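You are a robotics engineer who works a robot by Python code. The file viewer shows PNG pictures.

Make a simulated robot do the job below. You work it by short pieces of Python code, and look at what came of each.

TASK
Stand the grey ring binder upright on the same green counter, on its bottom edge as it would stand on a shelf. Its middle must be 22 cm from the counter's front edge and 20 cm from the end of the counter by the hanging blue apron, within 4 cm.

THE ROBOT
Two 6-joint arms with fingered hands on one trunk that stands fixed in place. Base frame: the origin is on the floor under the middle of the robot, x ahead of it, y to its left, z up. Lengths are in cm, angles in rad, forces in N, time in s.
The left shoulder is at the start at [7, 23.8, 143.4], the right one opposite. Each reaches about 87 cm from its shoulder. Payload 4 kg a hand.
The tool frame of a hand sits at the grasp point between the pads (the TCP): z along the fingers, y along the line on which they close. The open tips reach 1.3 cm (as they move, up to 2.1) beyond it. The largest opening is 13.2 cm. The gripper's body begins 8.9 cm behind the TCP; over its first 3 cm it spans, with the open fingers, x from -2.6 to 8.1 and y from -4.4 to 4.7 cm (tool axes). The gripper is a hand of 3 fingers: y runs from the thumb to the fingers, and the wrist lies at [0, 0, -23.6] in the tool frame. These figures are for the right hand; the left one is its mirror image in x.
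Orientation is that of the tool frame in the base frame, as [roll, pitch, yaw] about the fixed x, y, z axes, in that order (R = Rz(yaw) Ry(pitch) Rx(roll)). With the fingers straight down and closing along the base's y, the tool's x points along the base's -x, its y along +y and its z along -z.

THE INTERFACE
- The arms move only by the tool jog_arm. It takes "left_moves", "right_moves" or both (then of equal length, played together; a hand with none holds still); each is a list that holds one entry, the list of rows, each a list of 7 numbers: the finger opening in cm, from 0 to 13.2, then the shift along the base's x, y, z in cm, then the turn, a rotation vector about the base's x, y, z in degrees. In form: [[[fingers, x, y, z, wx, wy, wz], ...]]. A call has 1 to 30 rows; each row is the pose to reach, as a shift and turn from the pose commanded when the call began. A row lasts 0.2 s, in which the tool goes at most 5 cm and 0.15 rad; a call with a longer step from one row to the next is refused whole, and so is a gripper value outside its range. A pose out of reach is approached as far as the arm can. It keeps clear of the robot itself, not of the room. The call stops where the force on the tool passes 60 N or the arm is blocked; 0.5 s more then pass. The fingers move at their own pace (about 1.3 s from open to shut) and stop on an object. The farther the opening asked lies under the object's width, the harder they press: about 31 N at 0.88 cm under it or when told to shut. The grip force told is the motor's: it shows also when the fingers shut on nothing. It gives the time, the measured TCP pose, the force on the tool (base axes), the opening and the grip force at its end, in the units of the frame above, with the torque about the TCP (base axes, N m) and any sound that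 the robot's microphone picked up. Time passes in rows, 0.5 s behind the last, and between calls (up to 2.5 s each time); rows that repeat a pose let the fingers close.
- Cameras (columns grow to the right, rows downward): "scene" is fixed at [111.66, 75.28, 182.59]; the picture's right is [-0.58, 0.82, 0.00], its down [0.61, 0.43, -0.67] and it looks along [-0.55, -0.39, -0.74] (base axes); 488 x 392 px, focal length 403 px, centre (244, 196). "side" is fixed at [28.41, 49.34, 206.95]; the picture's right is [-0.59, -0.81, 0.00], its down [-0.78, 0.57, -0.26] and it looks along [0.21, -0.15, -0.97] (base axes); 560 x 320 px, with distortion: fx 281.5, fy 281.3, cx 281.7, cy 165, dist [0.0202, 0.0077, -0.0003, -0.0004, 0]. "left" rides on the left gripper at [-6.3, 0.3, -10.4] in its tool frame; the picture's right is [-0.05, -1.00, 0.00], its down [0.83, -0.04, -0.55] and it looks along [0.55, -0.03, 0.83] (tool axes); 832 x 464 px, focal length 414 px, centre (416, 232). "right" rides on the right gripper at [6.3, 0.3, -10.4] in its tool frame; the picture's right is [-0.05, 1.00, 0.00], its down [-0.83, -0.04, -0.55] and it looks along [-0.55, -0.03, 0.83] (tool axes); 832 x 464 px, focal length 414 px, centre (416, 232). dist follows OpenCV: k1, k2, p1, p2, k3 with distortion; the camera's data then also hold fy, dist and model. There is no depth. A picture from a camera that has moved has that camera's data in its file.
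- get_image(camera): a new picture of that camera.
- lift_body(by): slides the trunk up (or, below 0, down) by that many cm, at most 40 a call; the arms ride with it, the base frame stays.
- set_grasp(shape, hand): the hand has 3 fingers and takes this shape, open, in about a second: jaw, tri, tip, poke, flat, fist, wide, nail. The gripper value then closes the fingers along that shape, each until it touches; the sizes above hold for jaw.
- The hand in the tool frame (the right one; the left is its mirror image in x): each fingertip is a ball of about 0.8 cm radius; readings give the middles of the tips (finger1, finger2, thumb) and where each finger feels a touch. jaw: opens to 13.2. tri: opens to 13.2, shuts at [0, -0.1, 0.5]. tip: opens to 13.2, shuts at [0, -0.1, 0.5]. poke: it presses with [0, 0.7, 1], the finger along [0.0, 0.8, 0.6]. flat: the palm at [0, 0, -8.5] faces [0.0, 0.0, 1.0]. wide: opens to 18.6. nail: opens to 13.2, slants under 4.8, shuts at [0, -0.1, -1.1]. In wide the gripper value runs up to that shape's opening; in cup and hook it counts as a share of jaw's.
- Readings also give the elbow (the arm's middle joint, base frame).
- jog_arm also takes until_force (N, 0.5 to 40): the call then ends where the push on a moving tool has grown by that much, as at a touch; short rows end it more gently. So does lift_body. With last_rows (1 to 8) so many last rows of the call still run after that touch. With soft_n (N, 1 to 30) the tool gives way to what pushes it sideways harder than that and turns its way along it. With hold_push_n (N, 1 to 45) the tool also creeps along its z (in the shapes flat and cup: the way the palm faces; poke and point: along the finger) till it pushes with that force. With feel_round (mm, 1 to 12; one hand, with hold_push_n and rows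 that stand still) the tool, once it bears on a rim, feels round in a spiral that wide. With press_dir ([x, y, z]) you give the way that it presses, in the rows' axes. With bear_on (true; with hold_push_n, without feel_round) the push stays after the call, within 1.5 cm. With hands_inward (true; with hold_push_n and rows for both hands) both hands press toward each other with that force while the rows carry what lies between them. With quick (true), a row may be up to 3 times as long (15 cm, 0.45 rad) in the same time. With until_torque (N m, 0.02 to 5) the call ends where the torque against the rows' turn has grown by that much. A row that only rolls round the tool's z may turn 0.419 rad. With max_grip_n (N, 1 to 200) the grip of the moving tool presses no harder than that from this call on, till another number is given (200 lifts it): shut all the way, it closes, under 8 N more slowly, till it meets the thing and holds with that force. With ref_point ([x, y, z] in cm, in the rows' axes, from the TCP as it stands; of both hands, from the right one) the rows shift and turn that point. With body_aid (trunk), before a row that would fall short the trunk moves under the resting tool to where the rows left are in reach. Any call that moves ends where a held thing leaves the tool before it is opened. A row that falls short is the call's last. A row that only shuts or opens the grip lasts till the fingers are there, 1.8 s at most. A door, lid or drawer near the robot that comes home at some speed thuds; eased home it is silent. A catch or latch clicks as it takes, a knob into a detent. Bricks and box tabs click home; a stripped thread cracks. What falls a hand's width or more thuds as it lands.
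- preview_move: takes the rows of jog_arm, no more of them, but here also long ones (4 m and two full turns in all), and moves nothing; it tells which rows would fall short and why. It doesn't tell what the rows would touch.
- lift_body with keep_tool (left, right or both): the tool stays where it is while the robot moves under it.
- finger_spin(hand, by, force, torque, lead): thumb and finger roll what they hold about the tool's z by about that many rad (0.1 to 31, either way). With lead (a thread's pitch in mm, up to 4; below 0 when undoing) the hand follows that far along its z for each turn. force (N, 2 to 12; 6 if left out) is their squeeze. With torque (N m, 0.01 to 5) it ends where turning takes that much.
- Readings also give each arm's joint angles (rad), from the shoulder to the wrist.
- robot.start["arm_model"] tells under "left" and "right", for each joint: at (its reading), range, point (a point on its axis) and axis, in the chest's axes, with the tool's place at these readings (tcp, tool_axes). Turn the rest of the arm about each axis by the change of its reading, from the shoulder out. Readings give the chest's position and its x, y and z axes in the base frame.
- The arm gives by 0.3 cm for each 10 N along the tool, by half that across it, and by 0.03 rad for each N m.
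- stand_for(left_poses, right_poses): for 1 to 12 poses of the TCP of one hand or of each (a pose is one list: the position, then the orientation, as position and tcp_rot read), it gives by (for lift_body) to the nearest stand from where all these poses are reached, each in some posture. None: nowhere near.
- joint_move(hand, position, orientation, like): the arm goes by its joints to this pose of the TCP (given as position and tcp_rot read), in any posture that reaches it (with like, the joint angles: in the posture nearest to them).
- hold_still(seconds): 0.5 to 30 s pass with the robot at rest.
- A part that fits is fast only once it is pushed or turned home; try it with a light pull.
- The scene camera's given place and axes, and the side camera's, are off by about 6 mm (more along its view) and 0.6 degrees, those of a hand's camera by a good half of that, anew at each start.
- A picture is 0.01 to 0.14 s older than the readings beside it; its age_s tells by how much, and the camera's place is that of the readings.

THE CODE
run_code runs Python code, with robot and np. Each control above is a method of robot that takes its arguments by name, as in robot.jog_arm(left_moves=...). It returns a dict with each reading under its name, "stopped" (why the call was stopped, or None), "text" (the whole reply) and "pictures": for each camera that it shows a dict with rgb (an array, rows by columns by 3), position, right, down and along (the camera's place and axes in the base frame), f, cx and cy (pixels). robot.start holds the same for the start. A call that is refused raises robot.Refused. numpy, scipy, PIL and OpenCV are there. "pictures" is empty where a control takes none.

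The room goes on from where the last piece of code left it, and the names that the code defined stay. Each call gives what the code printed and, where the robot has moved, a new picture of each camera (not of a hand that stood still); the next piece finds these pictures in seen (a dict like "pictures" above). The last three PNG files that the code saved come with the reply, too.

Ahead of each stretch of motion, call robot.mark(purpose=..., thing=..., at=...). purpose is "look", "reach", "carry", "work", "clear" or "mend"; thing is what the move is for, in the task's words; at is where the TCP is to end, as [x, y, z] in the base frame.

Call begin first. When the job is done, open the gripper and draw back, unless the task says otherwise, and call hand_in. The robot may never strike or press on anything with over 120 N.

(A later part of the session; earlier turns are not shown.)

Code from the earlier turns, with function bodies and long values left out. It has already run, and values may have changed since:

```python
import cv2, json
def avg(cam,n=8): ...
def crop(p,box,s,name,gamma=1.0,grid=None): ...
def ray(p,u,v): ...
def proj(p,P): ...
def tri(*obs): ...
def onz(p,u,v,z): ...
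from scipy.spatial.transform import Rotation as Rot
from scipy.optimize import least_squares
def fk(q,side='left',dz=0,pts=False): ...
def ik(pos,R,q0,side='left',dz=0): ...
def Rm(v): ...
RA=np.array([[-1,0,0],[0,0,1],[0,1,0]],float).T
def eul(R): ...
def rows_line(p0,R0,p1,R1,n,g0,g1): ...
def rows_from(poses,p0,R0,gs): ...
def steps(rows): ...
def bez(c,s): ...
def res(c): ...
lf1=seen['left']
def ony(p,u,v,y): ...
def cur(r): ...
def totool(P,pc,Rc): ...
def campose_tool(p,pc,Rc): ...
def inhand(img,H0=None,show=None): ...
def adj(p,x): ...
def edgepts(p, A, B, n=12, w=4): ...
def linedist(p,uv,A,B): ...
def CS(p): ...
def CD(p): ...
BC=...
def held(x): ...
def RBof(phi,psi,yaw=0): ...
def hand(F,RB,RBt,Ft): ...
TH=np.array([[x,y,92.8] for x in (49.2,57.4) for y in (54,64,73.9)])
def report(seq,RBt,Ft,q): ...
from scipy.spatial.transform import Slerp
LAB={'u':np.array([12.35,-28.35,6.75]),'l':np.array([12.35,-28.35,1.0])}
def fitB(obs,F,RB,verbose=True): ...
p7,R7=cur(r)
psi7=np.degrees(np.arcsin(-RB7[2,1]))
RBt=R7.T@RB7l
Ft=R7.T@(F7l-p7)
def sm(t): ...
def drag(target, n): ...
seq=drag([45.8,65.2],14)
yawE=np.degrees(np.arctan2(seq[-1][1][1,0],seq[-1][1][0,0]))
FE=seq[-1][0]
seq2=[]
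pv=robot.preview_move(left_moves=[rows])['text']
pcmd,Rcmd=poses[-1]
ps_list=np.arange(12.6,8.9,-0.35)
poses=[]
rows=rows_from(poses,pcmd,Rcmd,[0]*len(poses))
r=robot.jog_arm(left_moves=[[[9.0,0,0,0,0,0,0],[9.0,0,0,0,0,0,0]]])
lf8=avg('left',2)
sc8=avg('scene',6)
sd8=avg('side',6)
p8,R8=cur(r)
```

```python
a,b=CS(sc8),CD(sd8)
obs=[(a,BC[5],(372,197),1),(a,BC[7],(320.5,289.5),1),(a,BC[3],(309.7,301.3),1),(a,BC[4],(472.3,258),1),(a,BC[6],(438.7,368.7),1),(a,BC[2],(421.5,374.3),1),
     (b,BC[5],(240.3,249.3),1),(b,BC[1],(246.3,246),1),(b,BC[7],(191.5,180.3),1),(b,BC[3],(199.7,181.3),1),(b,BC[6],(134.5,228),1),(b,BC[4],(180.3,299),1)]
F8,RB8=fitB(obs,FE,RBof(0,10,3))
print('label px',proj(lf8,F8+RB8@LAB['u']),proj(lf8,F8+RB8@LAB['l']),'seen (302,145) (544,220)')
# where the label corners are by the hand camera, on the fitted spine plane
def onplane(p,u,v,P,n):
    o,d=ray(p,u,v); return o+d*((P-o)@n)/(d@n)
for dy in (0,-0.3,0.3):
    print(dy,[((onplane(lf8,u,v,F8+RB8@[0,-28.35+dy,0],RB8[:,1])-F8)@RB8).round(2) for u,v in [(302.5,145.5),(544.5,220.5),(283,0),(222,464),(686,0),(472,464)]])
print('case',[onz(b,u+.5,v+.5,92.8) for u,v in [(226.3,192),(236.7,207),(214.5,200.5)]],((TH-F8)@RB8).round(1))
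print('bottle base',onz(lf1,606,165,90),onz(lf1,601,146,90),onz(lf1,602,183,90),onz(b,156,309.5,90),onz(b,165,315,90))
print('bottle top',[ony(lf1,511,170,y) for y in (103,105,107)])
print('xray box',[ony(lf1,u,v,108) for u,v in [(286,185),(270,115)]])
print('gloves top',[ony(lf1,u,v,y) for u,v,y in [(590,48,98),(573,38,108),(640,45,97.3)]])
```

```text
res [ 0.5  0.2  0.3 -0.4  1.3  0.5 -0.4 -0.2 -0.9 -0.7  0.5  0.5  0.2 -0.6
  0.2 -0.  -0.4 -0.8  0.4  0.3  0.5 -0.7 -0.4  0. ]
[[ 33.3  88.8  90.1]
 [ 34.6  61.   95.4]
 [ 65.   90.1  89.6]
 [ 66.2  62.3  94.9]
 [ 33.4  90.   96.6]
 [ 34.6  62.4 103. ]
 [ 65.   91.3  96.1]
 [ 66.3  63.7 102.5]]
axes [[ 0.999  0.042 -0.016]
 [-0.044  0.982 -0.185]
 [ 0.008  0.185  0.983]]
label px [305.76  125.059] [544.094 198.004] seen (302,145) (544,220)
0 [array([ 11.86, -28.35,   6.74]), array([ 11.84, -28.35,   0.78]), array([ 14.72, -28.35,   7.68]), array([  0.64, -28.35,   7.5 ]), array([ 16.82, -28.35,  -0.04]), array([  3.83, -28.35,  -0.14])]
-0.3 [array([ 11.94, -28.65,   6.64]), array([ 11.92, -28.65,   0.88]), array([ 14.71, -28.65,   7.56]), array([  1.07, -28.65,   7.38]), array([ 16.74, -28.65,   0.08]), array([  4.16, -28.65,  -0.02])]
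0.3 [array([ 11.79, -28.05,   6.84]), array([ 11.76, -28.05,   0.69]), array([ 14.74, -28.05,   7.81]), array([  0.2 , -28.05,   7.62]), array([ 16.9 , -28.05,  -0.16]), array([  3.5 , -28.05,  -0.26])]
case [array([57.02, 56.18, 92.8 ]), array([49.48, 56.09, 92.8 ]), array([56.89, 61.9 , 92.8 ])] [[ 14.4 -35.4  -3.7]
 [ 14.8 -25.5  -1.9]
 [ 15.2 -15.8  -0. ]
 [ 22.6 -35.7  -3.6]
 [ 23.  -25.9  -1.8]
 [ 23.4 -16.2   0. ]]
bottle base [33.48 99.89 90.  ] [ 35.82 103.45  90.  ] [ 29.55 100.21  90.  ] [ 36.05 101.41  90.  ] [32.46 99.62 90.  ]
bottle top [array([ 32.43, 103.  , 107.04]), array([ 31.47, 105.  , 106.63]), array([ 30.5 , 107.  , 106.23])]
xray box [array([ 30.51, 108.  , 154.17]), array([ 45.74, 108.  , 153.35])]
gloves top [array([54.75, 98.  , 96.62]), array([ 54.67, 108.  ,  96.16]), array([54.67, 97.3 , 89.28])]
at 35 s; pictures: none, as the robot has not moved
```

```python
RB8l=RBof(0,10.4,2.4); F8l=np.array([33.1,88.75,90.0])
def boxdist(P,lo,hi): return np.linalg.norm(np.maximum(0,np.maximum(np.array(lo)-P,P-np.array(hi))))
def thumbclear(p,R,g):
    h=(g-9.07)/2; out=[9,9,9]
    for y,z,rad,w in [(-5.39-h,0.41,.85,0),(-5.45-.8*h,-2.07,1.0,.5),(-5.92-.5*h,-5.2,1.2,.5),(5.35+h,.55,.85,1.2),(5.5+.8*h,-2.07,1.0,1.6),(5.9+.5*h,-5.2,1.2,1.6),(0,-11.5,3.2,0),(3,-9.5,1,2.5),(-3,-9.5,1,2.5)]:
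        for x in (-w,w):
            P=p+R@[x,y,z]
            out=[min(out[0],boxdist(P,(49.3,56,90),(57.5,74,92.8))-rad),min(out[1],boxdist(P,(25,51,86),(200,112,90))-rad),min(out[2],boxdist((P-F8l)@RB8l,(0,-28.4,0),(31.7,0,7.7))-rad)]
    return np.round(out,1)
ALPHA=10
RBt_new_inv=Rm([0,0,-ALPHA])@RA      # tool axes in the binder frame
GB=np.array([27.0,-23.4,3.8])
PG2=F8l+RB8l@GB; RG2=RB8l@RBt_new_inv; print(PG2)
from scipy.interpolate import CubicSpline, PchipInterpolator
way=np.array([p8,[44.6,61.3,98.6],[44.9,59.0,100.0],[47.5,58.3,101.4],[53,58.3,101.6],[58.3,58.7,101.4],[60.3,59.7,99.9],[60.7,62.3,98.7],PG2])
tt=np.array([0,2.3,4,5.6,7.6,9.6,11.4,13.4,16])
sp=PchipInterpolator(tt,way); sl=Slerp([0,1],Rot.from_matrix([R8,RG2]))
poses=[];gs=[];q=np.array(r['left_joint angles'])
for t in range(1,17):
    p=sp(t);R=sl(sm((t-1.5)/8)).as_matrix();g=9.0+0.6*sm((t-3)/5); poses.append((p,R));gs.append(g)
    q,e=ik(p,R,q,dz=-26); print(t,p.round(1),'case,counter,binder',thumbclear(p,R,g),q.round(2),round(e,2))
rowsR=rows_from(poses,p8,R8,gs); print(steps(rowsR)); print(robot.preview_move(left_moves=[rowsR])['text'])
qG=q
```

```text
[61.011 67.571 97.962]
1 [44.6 62.8 98.5] case,counter,binder [2.4 1.7 0.1] [ 0.02  0.69  0.    1.91 -0.83 -1.65  1.52] 0.0
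2 [44.6 61.7 98.6] case,counter,binder [ 2.5  1.7 -0. ] [ 0.02  0.65  0.    1.93 -0.87 -1.65  1.49] 0.0
3 [44.7 60.3 99. ] case,counter,binder [2.6 2.2 0.9] [ 0.04  0.61  0.    1.96 -0.9  -1.66  1.42] 0.0
4 [ 44.9  59.  100. ] case,counter,binder [2.9 3.2 1.6] [ 0.08  0.57  0.    1.99 -0.92 -1.68  1.33] 0.0
5 [ 46.2  58.4 101. ] case,counter,binder [2.8 4.4 2.3] [ 0.15  0.53  0.    1.97 -0.93 -1.68  1.23] 0.0
6 [ 48.4  58.3 101.5] case,counter,binder [2.3 4.9 2.7] [ 0.24  0.48  0.    1.9  -0.94 -1.66  1.16] 0.0
7 [ 51.3  58.3 101.6] case,counter,binder [2.3 5.1 3. ] [ 0.34  0.42  0.    1.8  -0.96 -1.62  1.1 ] 0.0
8 [ 54.1  58.3 101.6] case,counter,binder [2.3 5.1 3.2] [ 0.44  0.37  0.    1.68 -0.99 -1.58  1.08] 0.0
9 [ 57.   58.5 101.5] case,counter,binder [2.2 5.  3.1] [ 0.53  0.33  0.    1.54 -1.02 -1.53  1.08] 0.0
10 [ 58.9  58.8 101.2] case,counter,binder [2.3 4.7 2.8] [ 0.58  0.31  0.    1.45 -1.04 -1.49  1.11] 0.0
11 [ 60.1  59.4 100.2] case,counter,binder [1.9 3.8 2.3] [ 0.61  0.31  0.    1.37 -1.05 -1.46  1.15] 0.0
12 [60.5 60.3 99.5] case,counter,binder [1.7 3.  1.7] [ 0.62  0.32  0.    1.32 -1.04 -1.44  1.18] 0.0
13 [60.6 61.7 98.9] case,counter,binder [1.1 2.4 0.7] [ 0.63  0.34  0.    1.28 -1.02 -1.41  1.21] 0.0
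14 [60.8 63.3 98.5] case,counter,binder [1.  2.  0.6] [ 0.64  0.37  0.    1.24 -1.   -1.38  1.23] 0.0
15 [60.9 65.3 98.2] case,counter,binder [1.1 1.7 0.6] [ 0.65  0.41  0.    1.18 -0.98 -1.35  1.26] 0.0
16 [61.  67.6 98. ] case,counter,binder [1.2 1.5 0.8] [ 0.67  0.44  0.    1.12 -0.95 -1.31  1.28] 0.0
(np.float64(2.9), np.float64(0.044))
every row is in reach
left fingertips at the last pose, as now bent (base frame): [[62.2, 68.9, 103.2], [59.9, 69.3, 103.2], [61.2, 67.1, 92.6]]
at 35 s; pictures: scene, side
```

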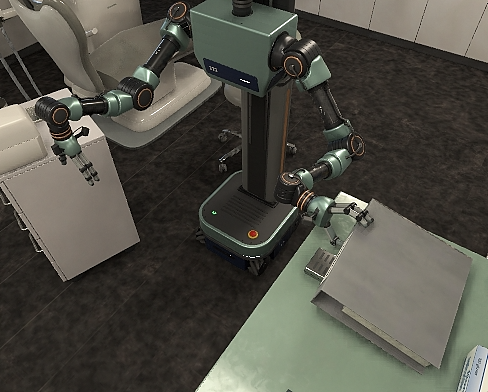

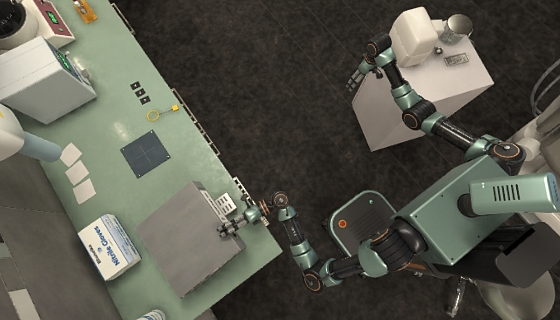

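```python
way=np.array([p8,[44.7,61.3,99.1],[45.0,59.2,100.1],[47.5,58.5,101.2],[53,58.5,101.3],[58.3,58.9,101.1],[60.4,59.8,99.8],[60.8,62.3,98.85],PG2])
sp=PchipInterpolator(tt,way)
poses=[];gs=[]
for t in range(1,17):
    p=sp(t);R=sl(sm((t-1.5)/8)).as_matrix();g=9.8; poses.append((p,R));gs.append(g); print(t,thumbclear(p,R,g),end=' ')
rowsR=rows_from(poses,p8,R8,gs); print()
def clear_all(F,RB):
    E=[(0,1),(0,2),(1,3),(2,3),(4,5),(4,6),(5,7),(6,7),(0,4),(1,5),(2,6),(3,7)]
    cs=F+BC@RB.T; P=np.concatenate([cs[i]+(cs[j]-cs[i])*np.linspace(0,1,30)[:,None] for i,j in E])
    bott=np.min(np.hypot(np.maximum(0,np.hypot(P[:,0]-32.5,P[:,1]-103)-3.3),np.maximum(0,P[:,2]-107.5)))
    glov=min(boxdist(x,(54.6,97,90),(78,112,99)) for x in P)
    K=np.array([[x,y,92.8] for x in (49.3,53,57.5) for y in np.linspace(56,74,19)])
    case=min(boxdist((k-F)@RB,(0,-28.35,0),(31.7,0,7.2)) for k in K)
    return 'bottle %.1f gloves %.1f wall %.1f case %.1f low %.1f'%(bott,glov,112.4-P[:,1].max(),case,P[:,2].min()-90)
def align(u,w):
    ax=np.cross(u,w); s=np.linalg.norm(ax); return Rot.from_rotvec(ax/s*np.arctan2(s,u@w)).as_matrix() if s>1e-9 else np.eye(3)
def raise_path(F,RB,GB,Gway,tw,n,yaw_end,sub=20):
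    L=np.linalg.norm(GB); G0=F+RB@GB; spG=CubicSpline(tw,np.r_[[G0],Gway],bc_type='clamped'); F=F.copy(); out=[]
    for i in range(1,n*sub+1):
        G=spG(tw[-1]*i/(n*sub)); d=(F-G)[:2]; h=G[2]-90
        rad=np.sqrt(max(0,L*L-h*h)); 
        if h<L: F=np.r_[G[:2]+d/np.linalg.norm(d)*rad,90]
        else: F=G-[0,0,L]
        RB=align(RB@GB/L,(G-F)/L)@RB
        if i%sub==0: out.append((F.copy(),RB.copy()))
    return out
def show(seq,GB,Rtb,q):
    for F,RB in seq:
        p=F+RB@GB;R=RB@Rtb;q,e=ik(p,R,q,dz=-26);P=fk(q,dz=-26,pts=True)[2]
        n=RB[:,2]
        print('F',F.round(1),'G',p.round(1),'phi %.0f n-az %.0f'%(np.degrees(np.arccos(n[2])),np.degrees(np.arctan2(n[1],n[0]))),clear_all(F,RB),q.round(2),round(e,1),P[3].round(0))
    return q
sq=raise_path(F8l,RB8l,GB,[[58,70,111],[54,76,121.5],[50,80,127]],[0,1,2,3],12,0)
q=show(sq,GB,RBt_new_inv,qG)
print('landing')
q=show([(np.array([47.3,87.1,z]),RBof(90,ps,yw)) for z,ps,yw in [(91.5,38,-15),(90,35,-10),(90,25,-5),(90,12,0),(90,0,0)]],GB,RBt_new_inv,q)
q=show([(np.array([47.3,87.1,z]),RBof(90,ps,yw)) for z,ps,yw in [(91.5,38,0),(90,35,0),(90,25,0),(90,12,0),(90,0,0)]],GB,RBt_new_inv,q)
```

```text
1 [2.2 1.6 0.6] 2 [2.3 1.9 0.8] 3 [2.5 2.4 0.8] 4 [2.7 3.2 1.5] 5 [2.4 4.1 2.1] 6 [1.9 4.6 2.5] 7 [1.9 4.7 2.7] 8 [1.9 4.7 2.9] 9 [1.8 4.6 2.9] 10 [1.9 4.3 2.6] 11 [1.8 3.5 2.3] 12 [1.7 2.9 1.7] 13 [1.2 2.4 1. ] 14 [1.1 2.  0.8] 15 [1.2 1.7 0.8] 16 [1.2 1.4 0.9] 
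F [33.1 88.7 90. ] G [60.7 67.7 99.3] phi 12 n-az 100 bottle 9.6 gloves 5.6 wall 21.0 case 0.8 low 0.0 [ 0.67  0.46  0.    1.17 -0.9  -1.33  1.26] 0.0 [27. 38. 97.]
F [33.2 88.6 90. ] G [ 60.   68.2 102.5] phi 16 n-az 113 bottle 9.4 gloves 5.3 wall 20.7 case 2.9 low 0.0 [ 0.68  0.52  0.    1.28 -0.78 -1.39  1.23] 0.0 [27. 40. 98.]
F [33.8 88.2 90. ] G [ 59.   69.  106.8] phi 23 n-az 122 bottle 9.3 gloves 5.6 wall 20.2 case 5.4 low 0.0 [ 0.72  0.59  0.    1.37 -0.63 -1.46  1.22] 0.0 [ 27.  42. 100.]
F [34.7 87.5 90. ] G [ 58.  70. 111.] phi 31 n-az 127 bottle 9.5 gloves 6.0 wall 19.6 case 7.6 low 0.0 [ 0.78  0.67  0.    1.42 -0.48 -1.54  1.24] 0.0 [ 27.  44. 102.]
F [35.7 86.8 90. ] G [ 57.   71.3 114.5] phi 38 n-az 130 bottle 9.8 gloves 6.5 wall 18.8 case 9.1 low 0.0 [ 0.86  0.74  0.    1.42 -0.36 -1.58  1.27] 0.0 [ 27.  45. 104.]
F [36.7 86.1 90. ] G [ 56.1  72.8 117.2] phi 44 n-az 131 bottle 10.2 gloves 6.9 wall 17.8 case 10.0 low 0.0 [ 0.94  0.79  0.    1.39 -0.26 -1.61  1.29] 0.0 [ 27.  47. 107.]
F [37.7 85.4 90. ] G [ 55.1  74.4 119.5] phi 50 n-az 132 bottle 10.7 gloves 7.1 wall 16.8 case 10.6 low 0.0 [ 1.01  0.84  0.    1.35 -0.18 -1.62  1.32] 0.0 [ 27.  48. 109.]
F [39.  84.6 90. ] G [ 54.   76.  121.5] phi 56 n-az 134 bottle 11.3 gloves 7.3 wall 15.8 case 10.7 low 0.0 [ 1.09  0.89  0.    1.31 -0.09 -1.62  1.36] 0.0 [ 26.  49. 111.]
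F [41.1 83.5 90. ] G [ 52.7  77.5 123.5] phi 64 n-az 135 bottle 12.6 gloves 7.5 wall 15.1 case 9.9 low 0.0 [ 1.15  0.95  0.    1.27  0.02 -1.62  1.41] 0.0 [ 25.  50. 113.]
F [45.1 81.6 90. ] G [ 51.4  78.8 125.3] phi 73 n-az 136 bottle 15.5 gloves 7.3 wall 14.8 case 7.2 low 0.0 [ 1.17  1.03  0.    1.26  0.18 -1.59  1.52] 0.0 [ 23.  51. 114.]
F [50.4 79.7 90.6] G [ 50.4  79.7 126.5] phi 84 n-az 137 bottle 19.6 gloves 7.5 wall 14.9 case 3.1 low 0.6 [ 1.11  1.15  0.    1.28  0.4  -1.52  1.69] 0.0 [ 20.  53. 114.]
F [50.  80.  91.1] G [ 50.  80. 127.] phi 84 n-az 137 bottle 19.1 gloves 7.6 wall 14.5 case 3.7 low 1.1 [ 1.13  1.15  0.    1.27  0.39 -1.52  1.67] 0.0 [ 20.  53. 115.]
landing
F [47.3 87.1 91.5] G [ 43.2  86.3 127.2] phi 90 n-az 165 bottle 8.6 gloves 6.3 wall 4.8 case 8.4 low 1.5 [ 1.17  1.12  0.    1.17 -0.02 -1.53  1.99] 0.0 [ 21.  53. 115.]
F [47.3 87.1 90. ] G [ 42.9  84.1 125.5] phi 90 n-az 170 bottle 7.5 gloves 6.7 wall 6.3 case 6.5 low 0.0 [ 0.98  1.17  0.    1.33 -0.01 -1.59  2.18] 0.0 [ 19.  53. 113.]
F [47.3 87.1 90. ] G [ 42.7  77.7 124.4] phi 90 n-az 175 bottle 8.0 gloves 8.6 wall 11.4 case 4.3 low 0.0 [ 0.64  1.27  0.    1.65 -0.04 -1.73  2.5 ] 0.0 [ 15.  54. 112.]
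F [47.3 87.1 90. ] G [ 43.5  69.8 121.3] phi 90 n-az 180 bottle 11.2 gloves 10.7 wall 18.7 case 2.0 low 0.0 [ 0.5   1.02  0.    1.85 -0.54 -1.83  2.5 ] 0.0 [ 18.  51. 104.]
F [47.3 87.1 90. ] G [ 43.5  63.7 117. ] phi 90 n-az 180 bottle 14.6 gloves 12.3 wall 25.3 case 2.0 low 0.0 [ 0.31  0.82  0.    1.96 -0.94 -1.75  2.52] 0.0 [17. 47. 98.]
F [47.3 87.1 91.5] G [ 43.5  85.3 127.2] phi 90 n-az 180 bottle 5.4 gloves 8.0 wall 5.8 case 7.3 low 1.5 [ 1.34  0.92  0.    1.02 -0.47 -1.56  2.09] 0.0 [ 27.  49. 116.]
F [47.3 87.1 90. ] G [ 43.5  83.4 125.5] phi 90 n-az 180 bottle 5.5 gloves 7.9 wall 7.1 case 5.6 low 0.0 [ 1.14  0.98  0.    1.21 -0.37 -1.63  2.18] 0.0 [ 25.  50. 113.]
F [47.3 87.1 90. ] G [ 43.5  77.3 124.4] phi 90 n-az 180 bottle 7.7 gloves 9.0 wall 11.9 case 3.6 low 0.0 [ 0.81  1.05  0.    1.56 -0.33 -1.75  2.35] 0.0 [ 21.  52. 109.]
F [47.3 87.1 90. ] G [ 43.5  69.8 121.3] phi 90 n-az 180 bottle 11.2 gloves 10.7 wall 18.7 case 2.0 low 0.0 [ 0.5   1.02  0.    1.85 -0.54 -1.83  2.5 ] 0.0 [ 18.  51. 104.]
F [47.3 87.1 90. ] G [ 43.5  63.7 117. ] phi 90 n-az 180 bottle 14.6 gloves 12.3 wall 25.3 case 2.0 low 0.0 [ 0.31  0.82  0.    1.96 -0.94 -1.75  2.52] 0.0 [17. 47. 98.]
at 35 s; pictures: none, as the robot has not moved
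```

```python
robot.mark(purpose="mend",thing="grey ring binder",at=poses[11][0].round(1).tolist())
r=robot.jog_arm(left_moves=[rowsR[:12]]); print(r['text'])
pcmd,Rcmd=poses[11]
lf9=avg('left',2); p9,R9=cur(r)
img=lf9['rgb'].copy()
def drawB(img,p,F,RB,col=(255,0,0)):
    E=[(0,1),(0,2),(1,3),(2,3),(4,5),(4,6),(5,7),(6,7),(0,4),(1,5),(2,6),(3,7)]
    cs=F+BC@RB.T
    for i,j in E:
        for s in np.linspace(0,1,40):
            P=cs[i]+(cs[j]-cs[i])*s
            if (P-p['position'])@p['along']>1:
                u=proj(p,P)
                if abs(u).max()<3000: cv2.circle(img,(int(u[0]),int(u[1])),1,col,-1)
    return img
crop(drawB(img,lf9,F8l,RB8l),(0,0,832,464),2,'c.png',0.7,40)
```

```text
t: 37.9
left_position: [60.58, 60.37, 99.67]
left_tcp_rot: [1.744, 0.038, 3.014]
left_force: [-0.1, 0.2, -0.1]
left_wrist_torque: [0.03, -0.02, 0.03]
left_finger_gap: 9.53
left_finger_force: 0.2
left_shape: jaw
left_fingertips: [[-1.21, 5.59, 0.5], [1.22, 5.6, 0.63], [0.03, -5.73, 0.36]]
left_joint angles: [0.614, 0.323, 0.0, 1.335, -1.044, -1.44, 1.189]
left_elbow: [26.98, 33.93, 94.43]
right_position: [65.7, -23.76, 89.96]
right_tcp_rot: [-3.139, -0.001, 3.141]
right_force: [0.2, 0.2, 0.3]
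right_wrist_torque: [0.0, -0.01, 0.0]
right_finger_gap: 13.2
right_finger_force: 0.1
right_shape: jaw
right_fingertips: [[1.17, 7.4, 0.57], [-1.23, 7.37, 0.49], [0.02, -7.5, 0.5]]
right_joint angles: [1.002, 0.0, 0.0, 1.014, -0.002, -2.016, -1.571]
right_elbow: [35.62, -23.64, 103.01]
left joints allow a turn about the tool's z of: [4.189, -1.745]
trunk travel left (down, up): [-62.3, 31.7]
chest position: [0.47, 0.1, 117.61]
chest axes: [[1.0, 0.0, -0.0035], [0.0, 1.0, -0.0007], [0.0035, 0.0007, 1.0]]
at 38 s; pictures: scene, left, side, c.png
```

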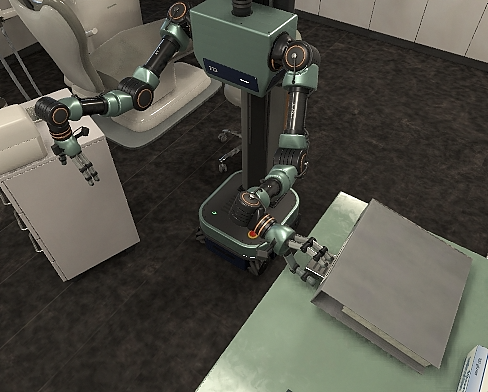

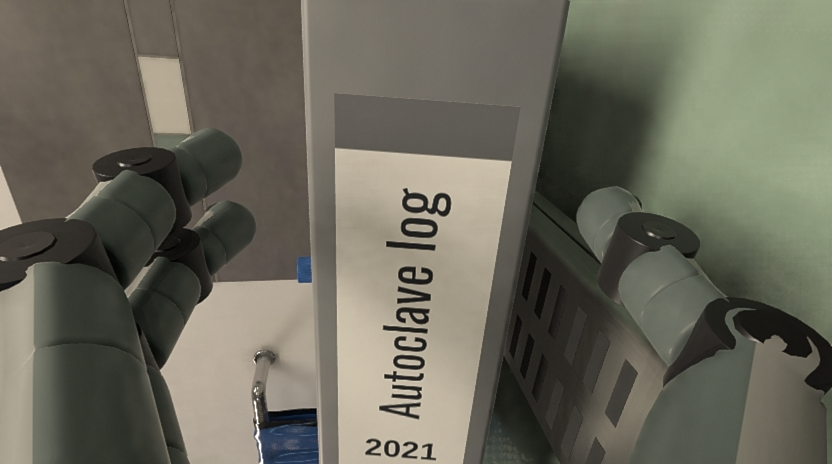

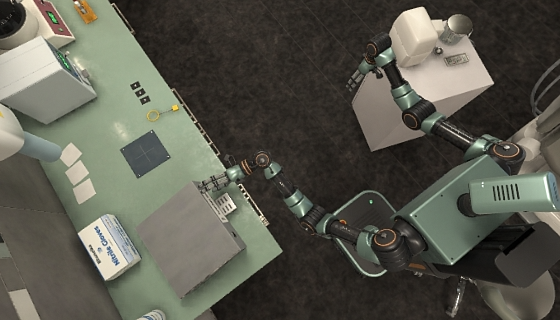

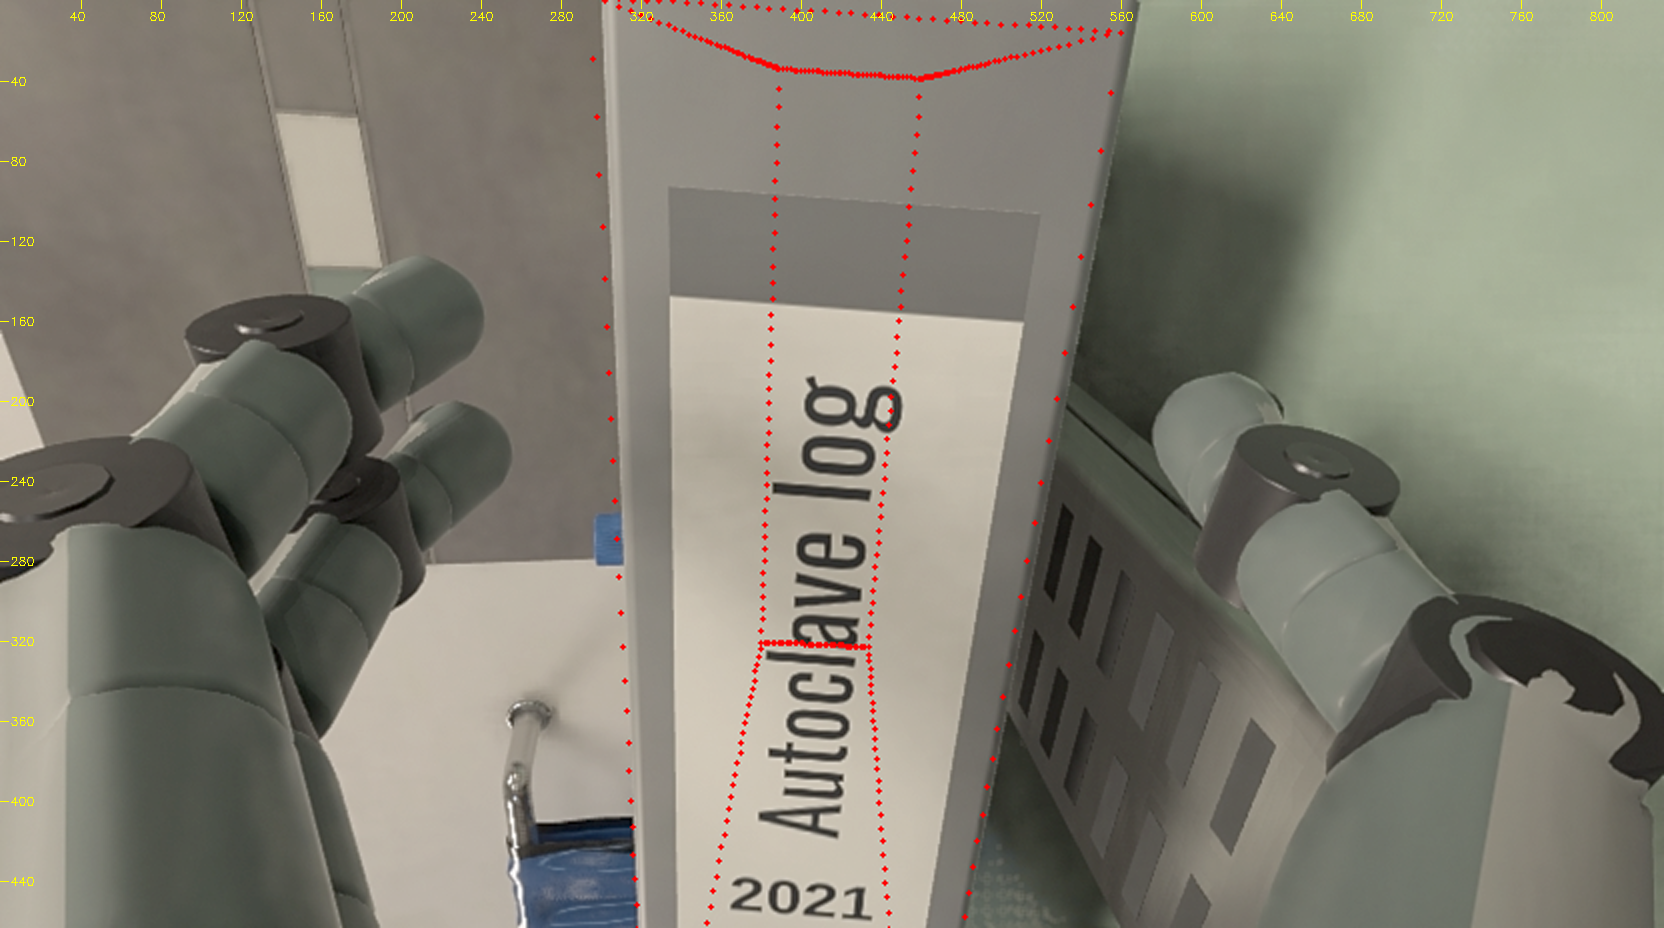

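```python
adjv=np.array([0.15,0,-0.1])
ps=[(sp(t)+adjv*min(1,(t-12)/2),RG2) for t in (12.7,13.4,14.1,14.8,15.4,16)]
robot.mark(purpose="reach",thing="grey ring binder",at=ps[-1][0].round(1).tolist())
r=robot.jog_arm(left_moves=[rows_from(ps,pcmd,Rcmd,[9.6]*len(ps))],until_force=4); print(r['text'])
if not r['stopped']:
    pcmd,Rcmd=ps[-1]
    r=robot.jog_arm(left_moves=[[[0,0,0,0,0,0,0]]]); print(r['text'])
```

```text
t: 41.2
left_position: [61.25, 67.59, 97.87]
left_tcp_rot: [1.746, 0.038, 3.014]
left_force: [-1.0, -0.5, 0.5]
left_wrist_torque: [0.01, -0.03, 0.0]
left_finger_gap: 9.69
left_finger_force: 0.0
left_shape: jaw
left_fingertips: [[-1.21, 5.59, 0.5], [1.22, 5.6, 0.63], [0.03, -5.72, 0.36]]
left_joint angles: [0.67, 0.443, 0.0, 1.127, -0.956, -1.306, 1.29]
left_elbow: [27.1, 37.44, 96.8]
right_position: [65.72, -23.74, 89.98]
right_tcp_rot: [-3.139, -0.001, 3.141]
right_force: [0.9, -0.5, 0.2]
right_wrist_torque: [0.03, 0.0, 0.01]
right_finger_gap: 13.2
right_finger_force: 0.0
right_shape: jaw
right_fingertips: [[1.17, 7.4, 0.57], [-1.23, 7.37, 0.49], [0.02, -7.5, 0.5]]
right_joint angles: [1.002, 0.0, 0.0, 1.014, -0.002, -2.016, -1.571]
right_elbow: [35.62, -23.64, 103.01]
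left joints allow a turn about the tool's z of: [4.189, -1.571]
trunk travel left (down, up): [-62.3, 31.7]
chest position: [0.47, 0.12, 117.61]
chest axes: [[1.0, 0.0, -0.0035], [0.0, 1.0, -0.0009], [0.0035, 0.0009, 1.0]]
t: 42.9
left_position: [61.2, 67.59, 97.89]
left_tcp_rot: [1.746, 0.038, 3.014]
left_force: [0.1, 1.0, 0.2]
left_mean force: [0.12, -0.07, 0.14]
left_wrist_torque: [-0.06, -0.02, -0.04]
left_finger_gap: 6.95
left_finger_force: 30.7
left_shape: jaw
left_fingertips: [[-1.16, 4.16, 0.47], [1.16, 4.2, 0.52], [0.04, -4.59, 0.4]]
left_touch: [[-1.14, 3.69, 0.52], [1.27, 3.71, 0.54], [-0.05, -3.88, 0.45]]
left_joint angles: [0.668, 0.445, 0.0, 1.129, -0.955, -1.306, 1.288]
left_elbow: [27.21, 37.41, 96.87]
right_position: [65.71, -23.76, 89.97]
right_tcp_rot: [-3.139, -0.001, 3.141]
right_force: [-0.5, 0.1, -0.6]
right_mean force: [-0.11, 0.0, 0.22]
right_wrist_torque: [0.03, -0.01, 0.01]
right_finger_gap: 13.2
right_finger_force: 0.0
right_shape: jaw
right_fingertips: [[1.17, 7.4, 0.57], [-1.23, 7.37, 0.49], [0.02, -7.5, 0.5]]
right_joint angles: [1.004, 0.0, 0.0, 1.014, -0.002, -2.016, -1.571]
right_elbow: [35.62, -23.64, 103.01]
left joints allow a turn about the tool's z of: [4.189, -1.571]
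trunk travel left (down, up): [-62.3, 31.7]
chest position: [0.46, 0.1, 117.62]
chest axes: [[1.0, 0.0, -0.0034], [0.0, 1.0, -0.0007], [0.0034, 0.0007, 1.0]]
at 43 s; pictures: scene, left, side
```

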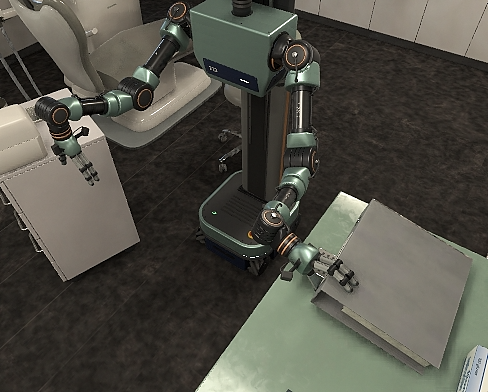

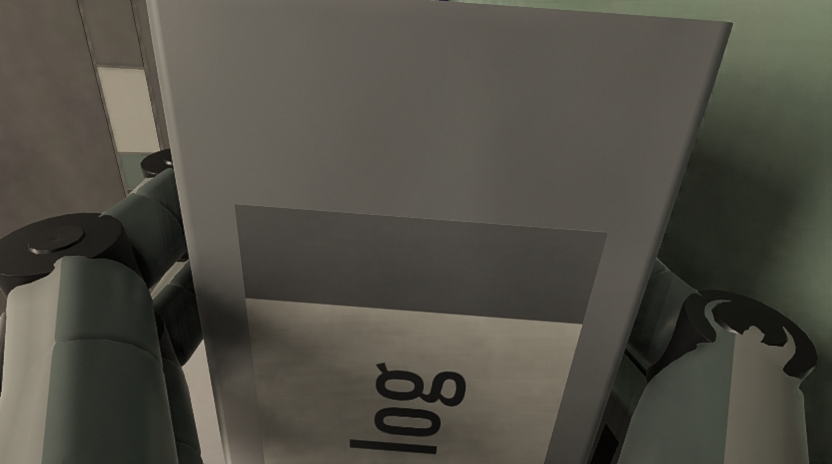

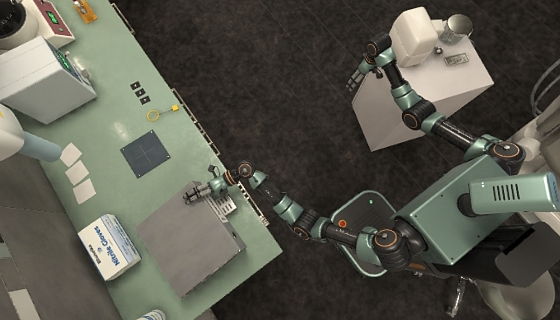

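```python
lfA=avg('left',2); pA,RA_=cur(r)
print([((onplane(lfA,u,v,F8l+RB8l@[0,-28.4,0],RB8l[:,1])-F8l)@RB8l).round(2) for u,v in [(732,23),(440,0),(235,205),(607,233),(147,0),(223,463),(586,463)]])
print([((onplane(lf9,u,v,F8l+RB8l@[0,-28.4,0],RB8l[:,1])-F8l)@RB8l).round(2) for u,v in [(334,93),(519,106)]])
print('lab top',[(tri((lfA,235,205),(lf9,334,93))[0]-F8l)@RB8l,(tri((lfA,607,233),(lf9,519,106))[0]-F8l)@RB8l])
FA=F8l+RB8l@[0.2,0,0]; RBA=RB8l
GB=(pA-FA)@RBA; Rtb=RBA.T@RA_; print('GB',GB)
L=np.linalg.norm(GB); e0=np.arcsin((pA[2]-90)/L)
Fland=np.array([47.4,87.1,90.0]); PSIH=38
RBH=RBof(90,PSIH,0); GH=Fland+[0,0,1.6]+RBH@GB; print('GH',GH)
def path2(n=28,sub=20,spin=33):
    # time -> progress with soft ends
    Gxy=CubicSpline([0,.35,.7,1],[pA[:2],[57.8,70.3],[51.5,78.3],GH[:2]])
    F=FA.copy();RB=RBA.copy();out=[];s1=0.72;sp_prev=0;RB1=None
    for i in range(1,n*sub+1):
        s=i/(n*sub)
        e=e0+(np.radians(72)-e0)*min(1,s/s1)
        if s<=s1:
            G=np.r_[Gxy(s),90+L*np.sin(e)]; d=(F-G)[:2]; F=np.r_[G[:2]+d/np.linalg.norm(d)*L*np.cos(e),90]
            u=(G-F)/L; RB=align(RB@GB/L,u)@RB
            spn=spin*max(0,(s-0.25)/(s1-0.25))**1.4; RB=Rm(u*(spn-sp_prev))@RB; sp_prev=spn; RB1=RB;z1=G[2]
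        else:
            w=(s-s1)/(1-s1); RB=Slerp([0,1],Rot.from_matrix([RB1,RBH]))(w).as_matrix()
            zF=90+1.6*sm(w/0.7); F=np.r_[Gxy(s)-(RB@GB)[:2],zF]
        out.append((F.copy(),RB.copy()))
    return out
dense=path2()
def pick(s): return dense[max(0,min(len(dense)-1,int(round(s*len(dense)))-1))]
def ease(n,a=0.25):
    v=np.minimum(1,np.minimum((np.arange(n)+.7)/(a*n),(n-np.arange(n)-.3)/(a*n))); return np.cumsum(v)/v.sum()
SM=0.36
seqA=[pick(SM*s) for s in ease(11)]; seqB=[pick(SM+(1-SM)*s) for s in ease(19,.17)]
q=show(seqA+seqB,GB,Rtb,np.array(r['left_joint angles']))
def hp(seq): return [(F+RB@GB,RB@Rtb) for F,RB in seq]
rowsAB=rows_from(hp(seqA+seqB),pA,RA_,[0]*30); print(steps(rowsAB)); print(robot.preview_move(left_moves=[rowsAB])['text'])
```

```text
[array([ 32.26, -28.4 ,  -0.3 ]), array([ 32.3 , -28.4 ,   3.63]), array([ 29.27, -28.4 ,   6.64]), array([ 29.12, -28.4 ,   0.62]), array([ 32.07, -28.4 ,   7.45]), array([ 23.32, -28.4 ,   7.58]), array([ 23.71, -28.4 ,  -0.25])]
[array([ 29.15, -28.4 ,   6.68]), array([ 29.11, -28.4 ,   0.84])]
lab top [array([ 29.14 , -28.084,   6.751]), array([ 29.2  , -28.703,   0.853])]
GB [ 26.989 -23.376   3.732]
GH [ 43.668  85.296 127.259]
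F [33.4 88.7 90. ] G [61.1 67.5 98.4] phi 11 n-az 96 bottle 9.8 gloves 5.8 wall 21.2 case 0.3 low 0.0 [ 0.68  0.44  0.    1.13 -0.94 -1.31  1.29] 0.0 [28. 38. 97.]
F [33.6 88.5 90. ] G [61.  67.5 99.7] phi 12 n-az 103 bottle 9.8 gloves 5.9 wall 21.3 case 1.1 low 0.0 [ 0.68  0.46  0.    1.18 -0.9  -1.33  1.27] 0.0 [27. 38. 97.]
F [33.9 88.3 90. ] G [ 60.7  67.5 101.7] phi 15 n-az 111 bottle 9.8 gloves 6.0 wall 21.4 case 2.2 low 0.0 [ 0.68  0.48  0.    1.25 -0.83 -1.37  1.25] 0.0 [27. 39. 98.]
F [34.2 88.  90. ] G [ 60.4  67.6 103.7] phi 18 n-az 116 bottle 9.9 gloves 6.2 wall 21.4 case 3.3 low 0.0 [ 0.7   0.51  0.    1.3  -0.76 -1.4   1.23] 0.0 [27. 40. 98.]
F [34.6 87.8 90. ] G [ 60.   67.8 105.6] phi 21 n-az 120 bottle 9.9 gloves 6.4 wall 21.3 case 4.4 low 0.0 [ 0.72  0.54  0.    1.35 -0.7  -1.44  1.23] 0.0 [27. 40. 99.]
F [34.9 87.5 90. ] G [ 59.6  68.2 107.5] phi 24 n-az 123 bottle 10.0 gloves 6.4 wall 21.1 case 5.3 low 0.0 [ 0.74  0.58  0.    1.38 -0.63 -1.47  1.23] 0.0 [ 27.  41. 100.]
F [35.3 87.2 90. ] G [ 59.1  68.7 109.4] phi 28 n-az 125 bottle 10.0 gloves 6.5 wall 20.8 case 6.3 low 0.0 [ 0.77  0.61  0.    1.4  -0.57 -1.5   1.23] 0.0 [ 27.  42. 101.]
F [35.7 86.9 90. ] G [ 58.7  69.2 111.1] phi 31 n-az 128 bottle 10.2 gloves 6.7 wall 20.4 case 7.1 low 0.0 [ 0.79  0.64  0.    1.42 -0.52 -1.53  1.25] 0.0 [ 27.  43. 102.]
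F [36.  86.6 90. ] G [ 58.2  69.8 112.7] phi 34 n-az 132 bottle 10.4 gloves 7.0 wall 19.7 case 7.8 low 0.0 [ 0.82  0.66  0.    1.42 -0.49 -1.54  1.29] 0.0 [ 28.  44. 103.]
F [36.3 86.4 90. ] G [ 57.8  70.3 113.8] phi 36 n-az 135 bottle 10.6 gloves 7.3 wall 19.3 case 8.2 low 0.0 [ 0.84  0.68  0.    1.42 -0.48 -1.55  1.31] 0.0 [ 28.  44. 103.]
F [36.4 86.4 90. ] G [ 57.7  70.5 114.2] phi 37 n-az 136 bottle 10.6 gloves 7.3 wall 19.1 case 8.4 low 0.0 [ 0.85  0.68  0.    1.41 -0.48 -1.55  1.32] 0.0 [ 28.  44. 103.]
F [36.5 86.3 90. ] G [ 57.6  70.6 114.5] phi 37 n-az 137 bottle 10.7 gloves 7.3 wall 18.9 case 8.5 low 0.0 [ 0.86  0.68  0.    1.41 -0.48 -1.55  1.33] 0.0 [ 28.  44. 104.]
F [36.7 86.1 90. ] G [ 57.2  71.  115.3] phi 39 n-az 139 bottle 10.8 gloves 7.2 wall 18.5 case 8.8 low 0.0 [ 0.87  0.69  0.    1.41 -0.48 -1.56  1.35] 0.0 [ 28.  44. 104.]
F [37.1 85.9 90. ] G [ 56.7  71.7 116.5] phi 42 n-az 143 bottle 11.1 gloves 7.1 wall 17.7 case 9.1 low 0.0 [ 0.9   0.7   0.    1.39 -0.47 -1.57  1.39] 0.0 [ 28.  45. 105.]
F [37.5 85.6 90. ] G [ 56.1  72.6 117.8] phi 45 n-az 146 bottle 11.3 gloves 6.9 wall 16.8 case 9.5 low 0.0 [ 0.94  0.71  0.    1.37 -0.48 -1.57  1.44] 0.0 [ 28.  45. 106.]
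F [38.  85.2 90. ] G [ 55.4  73.4 119.1] phi 48 n-az 150 bottle 11.5 gloves 6.8 wall 15.9 case 9.6 low 0.0 [ 0.98  0.72  0.    1.34 -0.49 -1.58  1.49] 0.0 [ 29.  45. 107.]
F [38.4 84.9 90. ] G [ 54.7  74.4 120.2] phi 51 n-az 154 bottle 11.7 gloves 6.8 wall 15.0 case 9.6 low 0.0 [ 1.02  0.73  0.    1.31 -0.51 -1.58  1.54] 0.0 [ 29.  45. 108.]
F [39.  84.6 90. ] G [ 54.   75.3 121.2] phi 55 n-az 158 bottle 11.7 gloves 6.9 wall 14.0 case 9.5 low 0.0 [ 1.07  0.73  0.    1.27 -0.54 -1.58  1.59] 0.0 [ 29.  45. 109.]
F [39.5 84.3 90. ] G [ 53.2  76.3 122.2] phi 58 n-az 161 bottle 11.5 gloves 7.3 wall 13.1 case 9.2 low 0.0 [ 1.12  0.73  0.    1.21 -0.57 -1.58  1.65] 0.0 [ 30.  45. 110.]
F [40.1 84.  90. ] G [ 52.4  77.3 123.1] phi 62 n-az 165 bottle 11.2 gloves 7.7 wall 12.3 case 8.8 low 0.0 [ 1.17  0.73  0.    1.15 -0.61 -1.58  1.71] 0.0 [ 30.  45. 111.]
F [40.7 83.6 90. ] G [ 51.5  78.3 123.8] phi 65 n-az 169 bottle 10.6 gloves 8.1 wall 11.5 case 8.2 low 0.0 [ 1.23  0.73  0.    1.09 -0.65 -1.58  1.77] 0.0 [ 31.  45. 112.]
F [41.4 83.7 90. ] G [ 50.6  79.3 124.5] phi 68 n-az 171 bottle 9.8 gloves 8.4 wall 10.7 case 7.6 low 0.0 [ 1.27  0.74  0.    1.04 -0.66 -1.57  1.82] 0.0 [ 31.  45. 114.]
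F [42.4 84.2 90.3] G [ 49.7  80.3 125.3] phi 72 n-az 172 bottle 9.2 gloves 8.6 wall 9.9 case 7.1 low 0.3 [ 1.3   0.76  0.    1.03 -0.64 -1.57  1.86] 0.0 [ 30.  46. 114.]
F [43.3 84.7 90.8] G [ 48.7  81.2 126.1] phi 75 n-az 174 bottle 8.6 gloves 8.7 wall 9.1 case 6.9 low 0.8 [ 1.33  0.78  0.    1.01 -0.63 -1.56  1.9 ] 0.0 [ 30.  46. 115.]
F [44.3 85.2 91.3] G [ 47.6  82.2 126.9] phi 78 n-az 175 bottle 7.9 gloves 8.8 wall 8.3 case 6.9 low 1.3 [ 1.36  0.8   0.    0.99 -0.61 -1.55  1.94] 0.0 [ 29.  47. 116.]
F [45.2 85.7 91.6] G [ 46.6  83.1 127.3] phi 82 n-az 177 bottle 7.3 gloves 8.7 wall 7.5 case 7.0 low 1.6 [ 1.38  0.83  0.    0.98 -0.59 -1.55  1.98] 0.0 [ 29.  47. 116.]
F [46.1 86.3 91.6] G [ 45.5  84.  127.4] phi 85 n-az 178 bottle 6.7 gloves 8.4 wall 6.8 case 7.1 low 1.6 [ 1.38  0.86  0.    0.99 -0.55 -1.55  2.02] 0.0 [ 28.  48. 116.]
F [46.8 86.7 91.6] G [ 44.5  84.7 127.4] phi 88 n-az 179 bottle 6.1 gloves 8.1 wall 6.2 case 7.2 low 1.6 [ 1.37  0.88  0.    1.   -0.52 -1.55  2.06] 0.0 [ 28.  49. 116.]
F [47.2 87.  91.6] G [ 43.9  85.1 127.3] phi 89 n-az 180 bottle 5.7 gloves 8.0 wall 5.9 case 7.3 low 1.6 [ 1.36  0.9   0.    1.   -0.49 -1.56  2.09] 0.0 [ 27.  49. 116.]
F [47.4 87.1 91.6] G [ 43.7  85.3 127.3] phi 90 n-az 180 bottle 5.6 gloves 7.9 wall 5.8 case 7.4 low 1.6 [ 1.36  0.91  0.    1.01 -0.48 -1.56  2.1 ] 0.0 [ 27.  49. 116.]
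(np.float64(2.04), np.float64(0.087))
every row is in reach
left fingertips at the last pose, as now bent (base frame): [[39.5, 86.3, 128.1], [39.5, 85.2, 126.0], [48.2, 85.7, 127.1]]
at 43 s; pictures: scene, side
```

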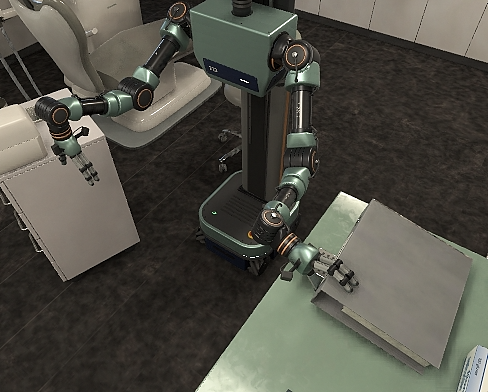

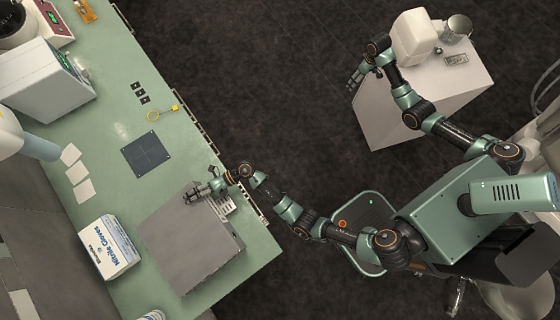

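```python
PA=hp(seqA)
robot.mark(purpose="carry",thing="grey ring binder",at=PA[-1][0].round(1).tolist())
r=robot.jog_arm(left_moves=[rows_from(PA,pA,RA_,[0]*len(PA))]); print(r['text'])
pcmd,Rcmd=PA[-1]
ct,CR=campose_tool(lfA,pA,RA_)
def spine_pts(uv):
    return np.array([RA_.T@(onplane(lfA,u,v,FA+RBA@[0,-28.4,0],RBA[:,1])-pA) for u,v in uv])
def inhand2(img):
    g0=cv2.GaussianBlur(cv2.cvtColor(lfA['rgb'],cv2.COLOR_RGB2GRAY),(0,0),1).astype(np.float32); g1=cv2.GaussianBlur(cv2.cvtColor(img,cv2.COLOR_RGB2GRAY),(0,0),1).astype(np.float32)
    def gm(g):
        g=np.log(g+5); m=np.hypot(cv2.Sobel(g,5,1,0),cv2.Sobel(g,5,0,1)); return cv2.GaussianBlur(np.minimum(m,0.25),(0,0),2.5)
    m=np.zeros(g0.shape,np.uint8); cv2.fillPoly(m,[np.array([[215,185],[628,212],[565,460],[245,460]])],255)
    cc,Hi=cv2.findTransformECC(gm(g1),gm(g0),np.eye(3,dtype=np.float32),cv2.MOTION_HOMOGRAPHY,(3,200,1e-6),m,1); H=np.linalg.inv(Hi)
    uv=np.float32([[u,v] for u in (250,410,570) for v in (220,320,440)]); uv1=cv2.perspectiveTransform(uv[None],H)[0]; X=spine_pts(uv)
    def f(x):
        Y=(Rot.from_rotvec(x[:3]).apply(X)+x[3:]-ct)@CR
        return (Y[:,:2]/Y[:,2:]*414+[416,232]-uv1).ravel()
    s=least_squares(f,np.zeros(6)); print('cc',round(cc,2),'rot',np.degrees(s.x[:3]).round(1),'shift',s.x[3:].round(2),'rms',np.sqrt(np.mean(s.fun**2)).round(2)); return s.x
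xh=inhand2(seen['left']['rgb'])
```

```text
t: 46.2
left_position: [57.76, 70.41, 114.22]
left_tcp_rot: [1.979, 0.504, 3.117]
left_force: [-1.0, 0.6, -7.4]
left_wrist_torque: [0.0, -0.04, 0.05]
left_finger_gap: 6.83
left_finger_force: 31.5
left_shape: jaw
left_fingertips: [[-1.21, 4.13, 0.52], [1.19, 4.13, 0.51], [0.04, -4.59, 0.4]]
left_touch: [[-1.22, 3.57, 0.48], [1.19, 3.61, 0.5], [-0.03, -3.99, 0.42]]
left_joint angles: [0.843, 0.686, 0.0, 1.438, -0.476, -1.567, 1.316]
left_elbow: [27.41, 43.93, 103.22]
right_position: [65.75, -23.68, 89.97]
right_tcp_rot: [-3.137, -0.001, 3.141]
right_force: [-0.3, -0.7, 0.2]
right_wrist_torque: [0.0, -0.01, 0.03]
right_finger_gap: 13.2
right_finger_force: 0.1
right_shape: jaw
right_fingertips: [[1.17, 7.4, 0.57], [-1.23, 7.37, 0.49], [0.02, -7.5, 0.5]]
right_joint angles: [1.002, 0.0, 0.0, 1.016, -0.002, -2.016, -1.573]
right_elbow: [35.43, -23.63, 103.02]
left joints allow a turn about the tool's z of: [4.189, -1.571]
trunk travel left (down, up): [-62.3, 31.7]
chest position: [0.55, 0.22, 117.71]
chest axes: [[1.0, 0.0, -0.0042], [0.0, 1.0, -0.0021], [0.0042, 0.0021, 1.0]]
cc 0.99 rot [ 0.  0. -0.] shift [ 0. -0. -0.] rms 0.04
at 46 s; pictures: scene, left, side
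```

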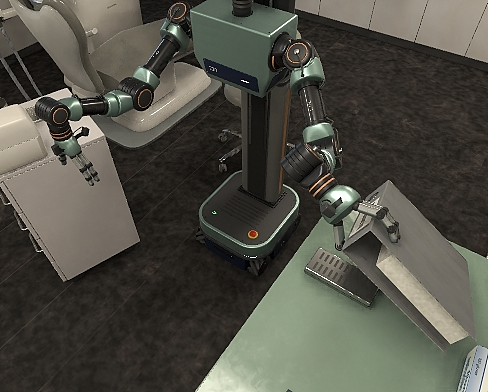

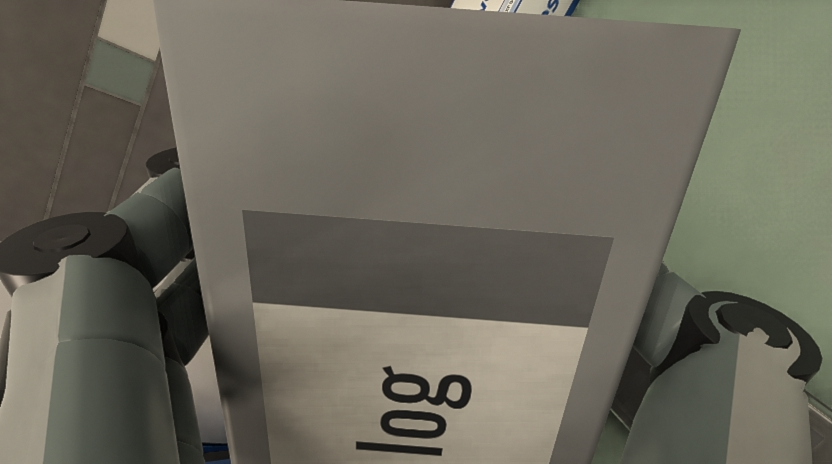

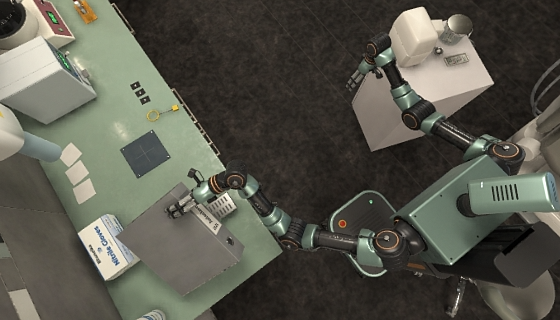

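```python
xh=inhand2(seen['left']['rgb'])
PB=hp(seqB)
robot.mark(purpose="carry",thing="grey ring binder",at=PB[-1][0].round(1).tolist())
r=robot.jog_arm(left_moves=[rows_from(PB,pcmd,Rcmd,[0]*len(PB))]); print(r['text'])
pcmd,Rcmd=PB[-1]
lfB=avg('left',2); xh=inhand2(lfB['rgb'])
```

```text
cc 0.88 rot [-0.1 -0.6 -0. ] shift [ 0.02 -0.11 -0.01] rms 0.12
t: 51.1
left_position: [43.63, 85.4, 127.39]
left_tcp_rot: [3.13, 1.083, -1.573]
left_force: [0.0, 0.4, -11.6]
left_wrist_torque: [-0.03, -0.02, 0.05]
left_finger_gap: 6.81
left_finger_force: 31.0
left_shape: jaw
left_fingertips: [[-1.21, 4.13, 0.52], [1.19, 4.13, 0.51], [0.04, -4.59, 0.4]]
left_touch: [[-1.11, 3.62, 0.42], [1.17, 3.6, 0.49], [-0.02, -3.93, 0.36]]
left_joint angles: [1.344, 0.922, 0.0, 1.047, -0.471, -1.583, 2.084]
left_elbow: [26.57, 49.44, 116.48]
right_position: [65.76, -23.55, 90.04]
right_tcp_rot: [-3.137, -0.001, 3.141]
right_force: [0.0, 0.4, 0.1]
right_wrist_torque: [0.01, 0.0, 0.01]
right_finger_gap: 13.2
right_finger_force: 0.1
right_shape: jaw
right_fingertips: [[1.17, 7.4, 0.57], [-1.23, 7.37, 0.49], [0.02, -7.5, 0.5]]
right_joint angles: [1.002, 0.002, 0.0, 1.016, 0.0, -2.016, -1.573]
right_elbow: [35.43, -23.63, 103.02]
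left joints allow a turn about the tool's z of: [5.061, -0.873]
trunk travel left (down, up): [-62.3, 31.7]
chest position: [0.44, 0.45, 117.64]
chest axes: [[1.0, 0.0, -0.0042], [0.0, 1.0, -0.0035], [0.0042, 0.0035, 1.0]]
cc 0.74 rot [ 0.6 -0.7 -0.3] shift [ 0.07 -0.11  0.02] rms 0.29
at 51 s; pictures: scene, left, side
```

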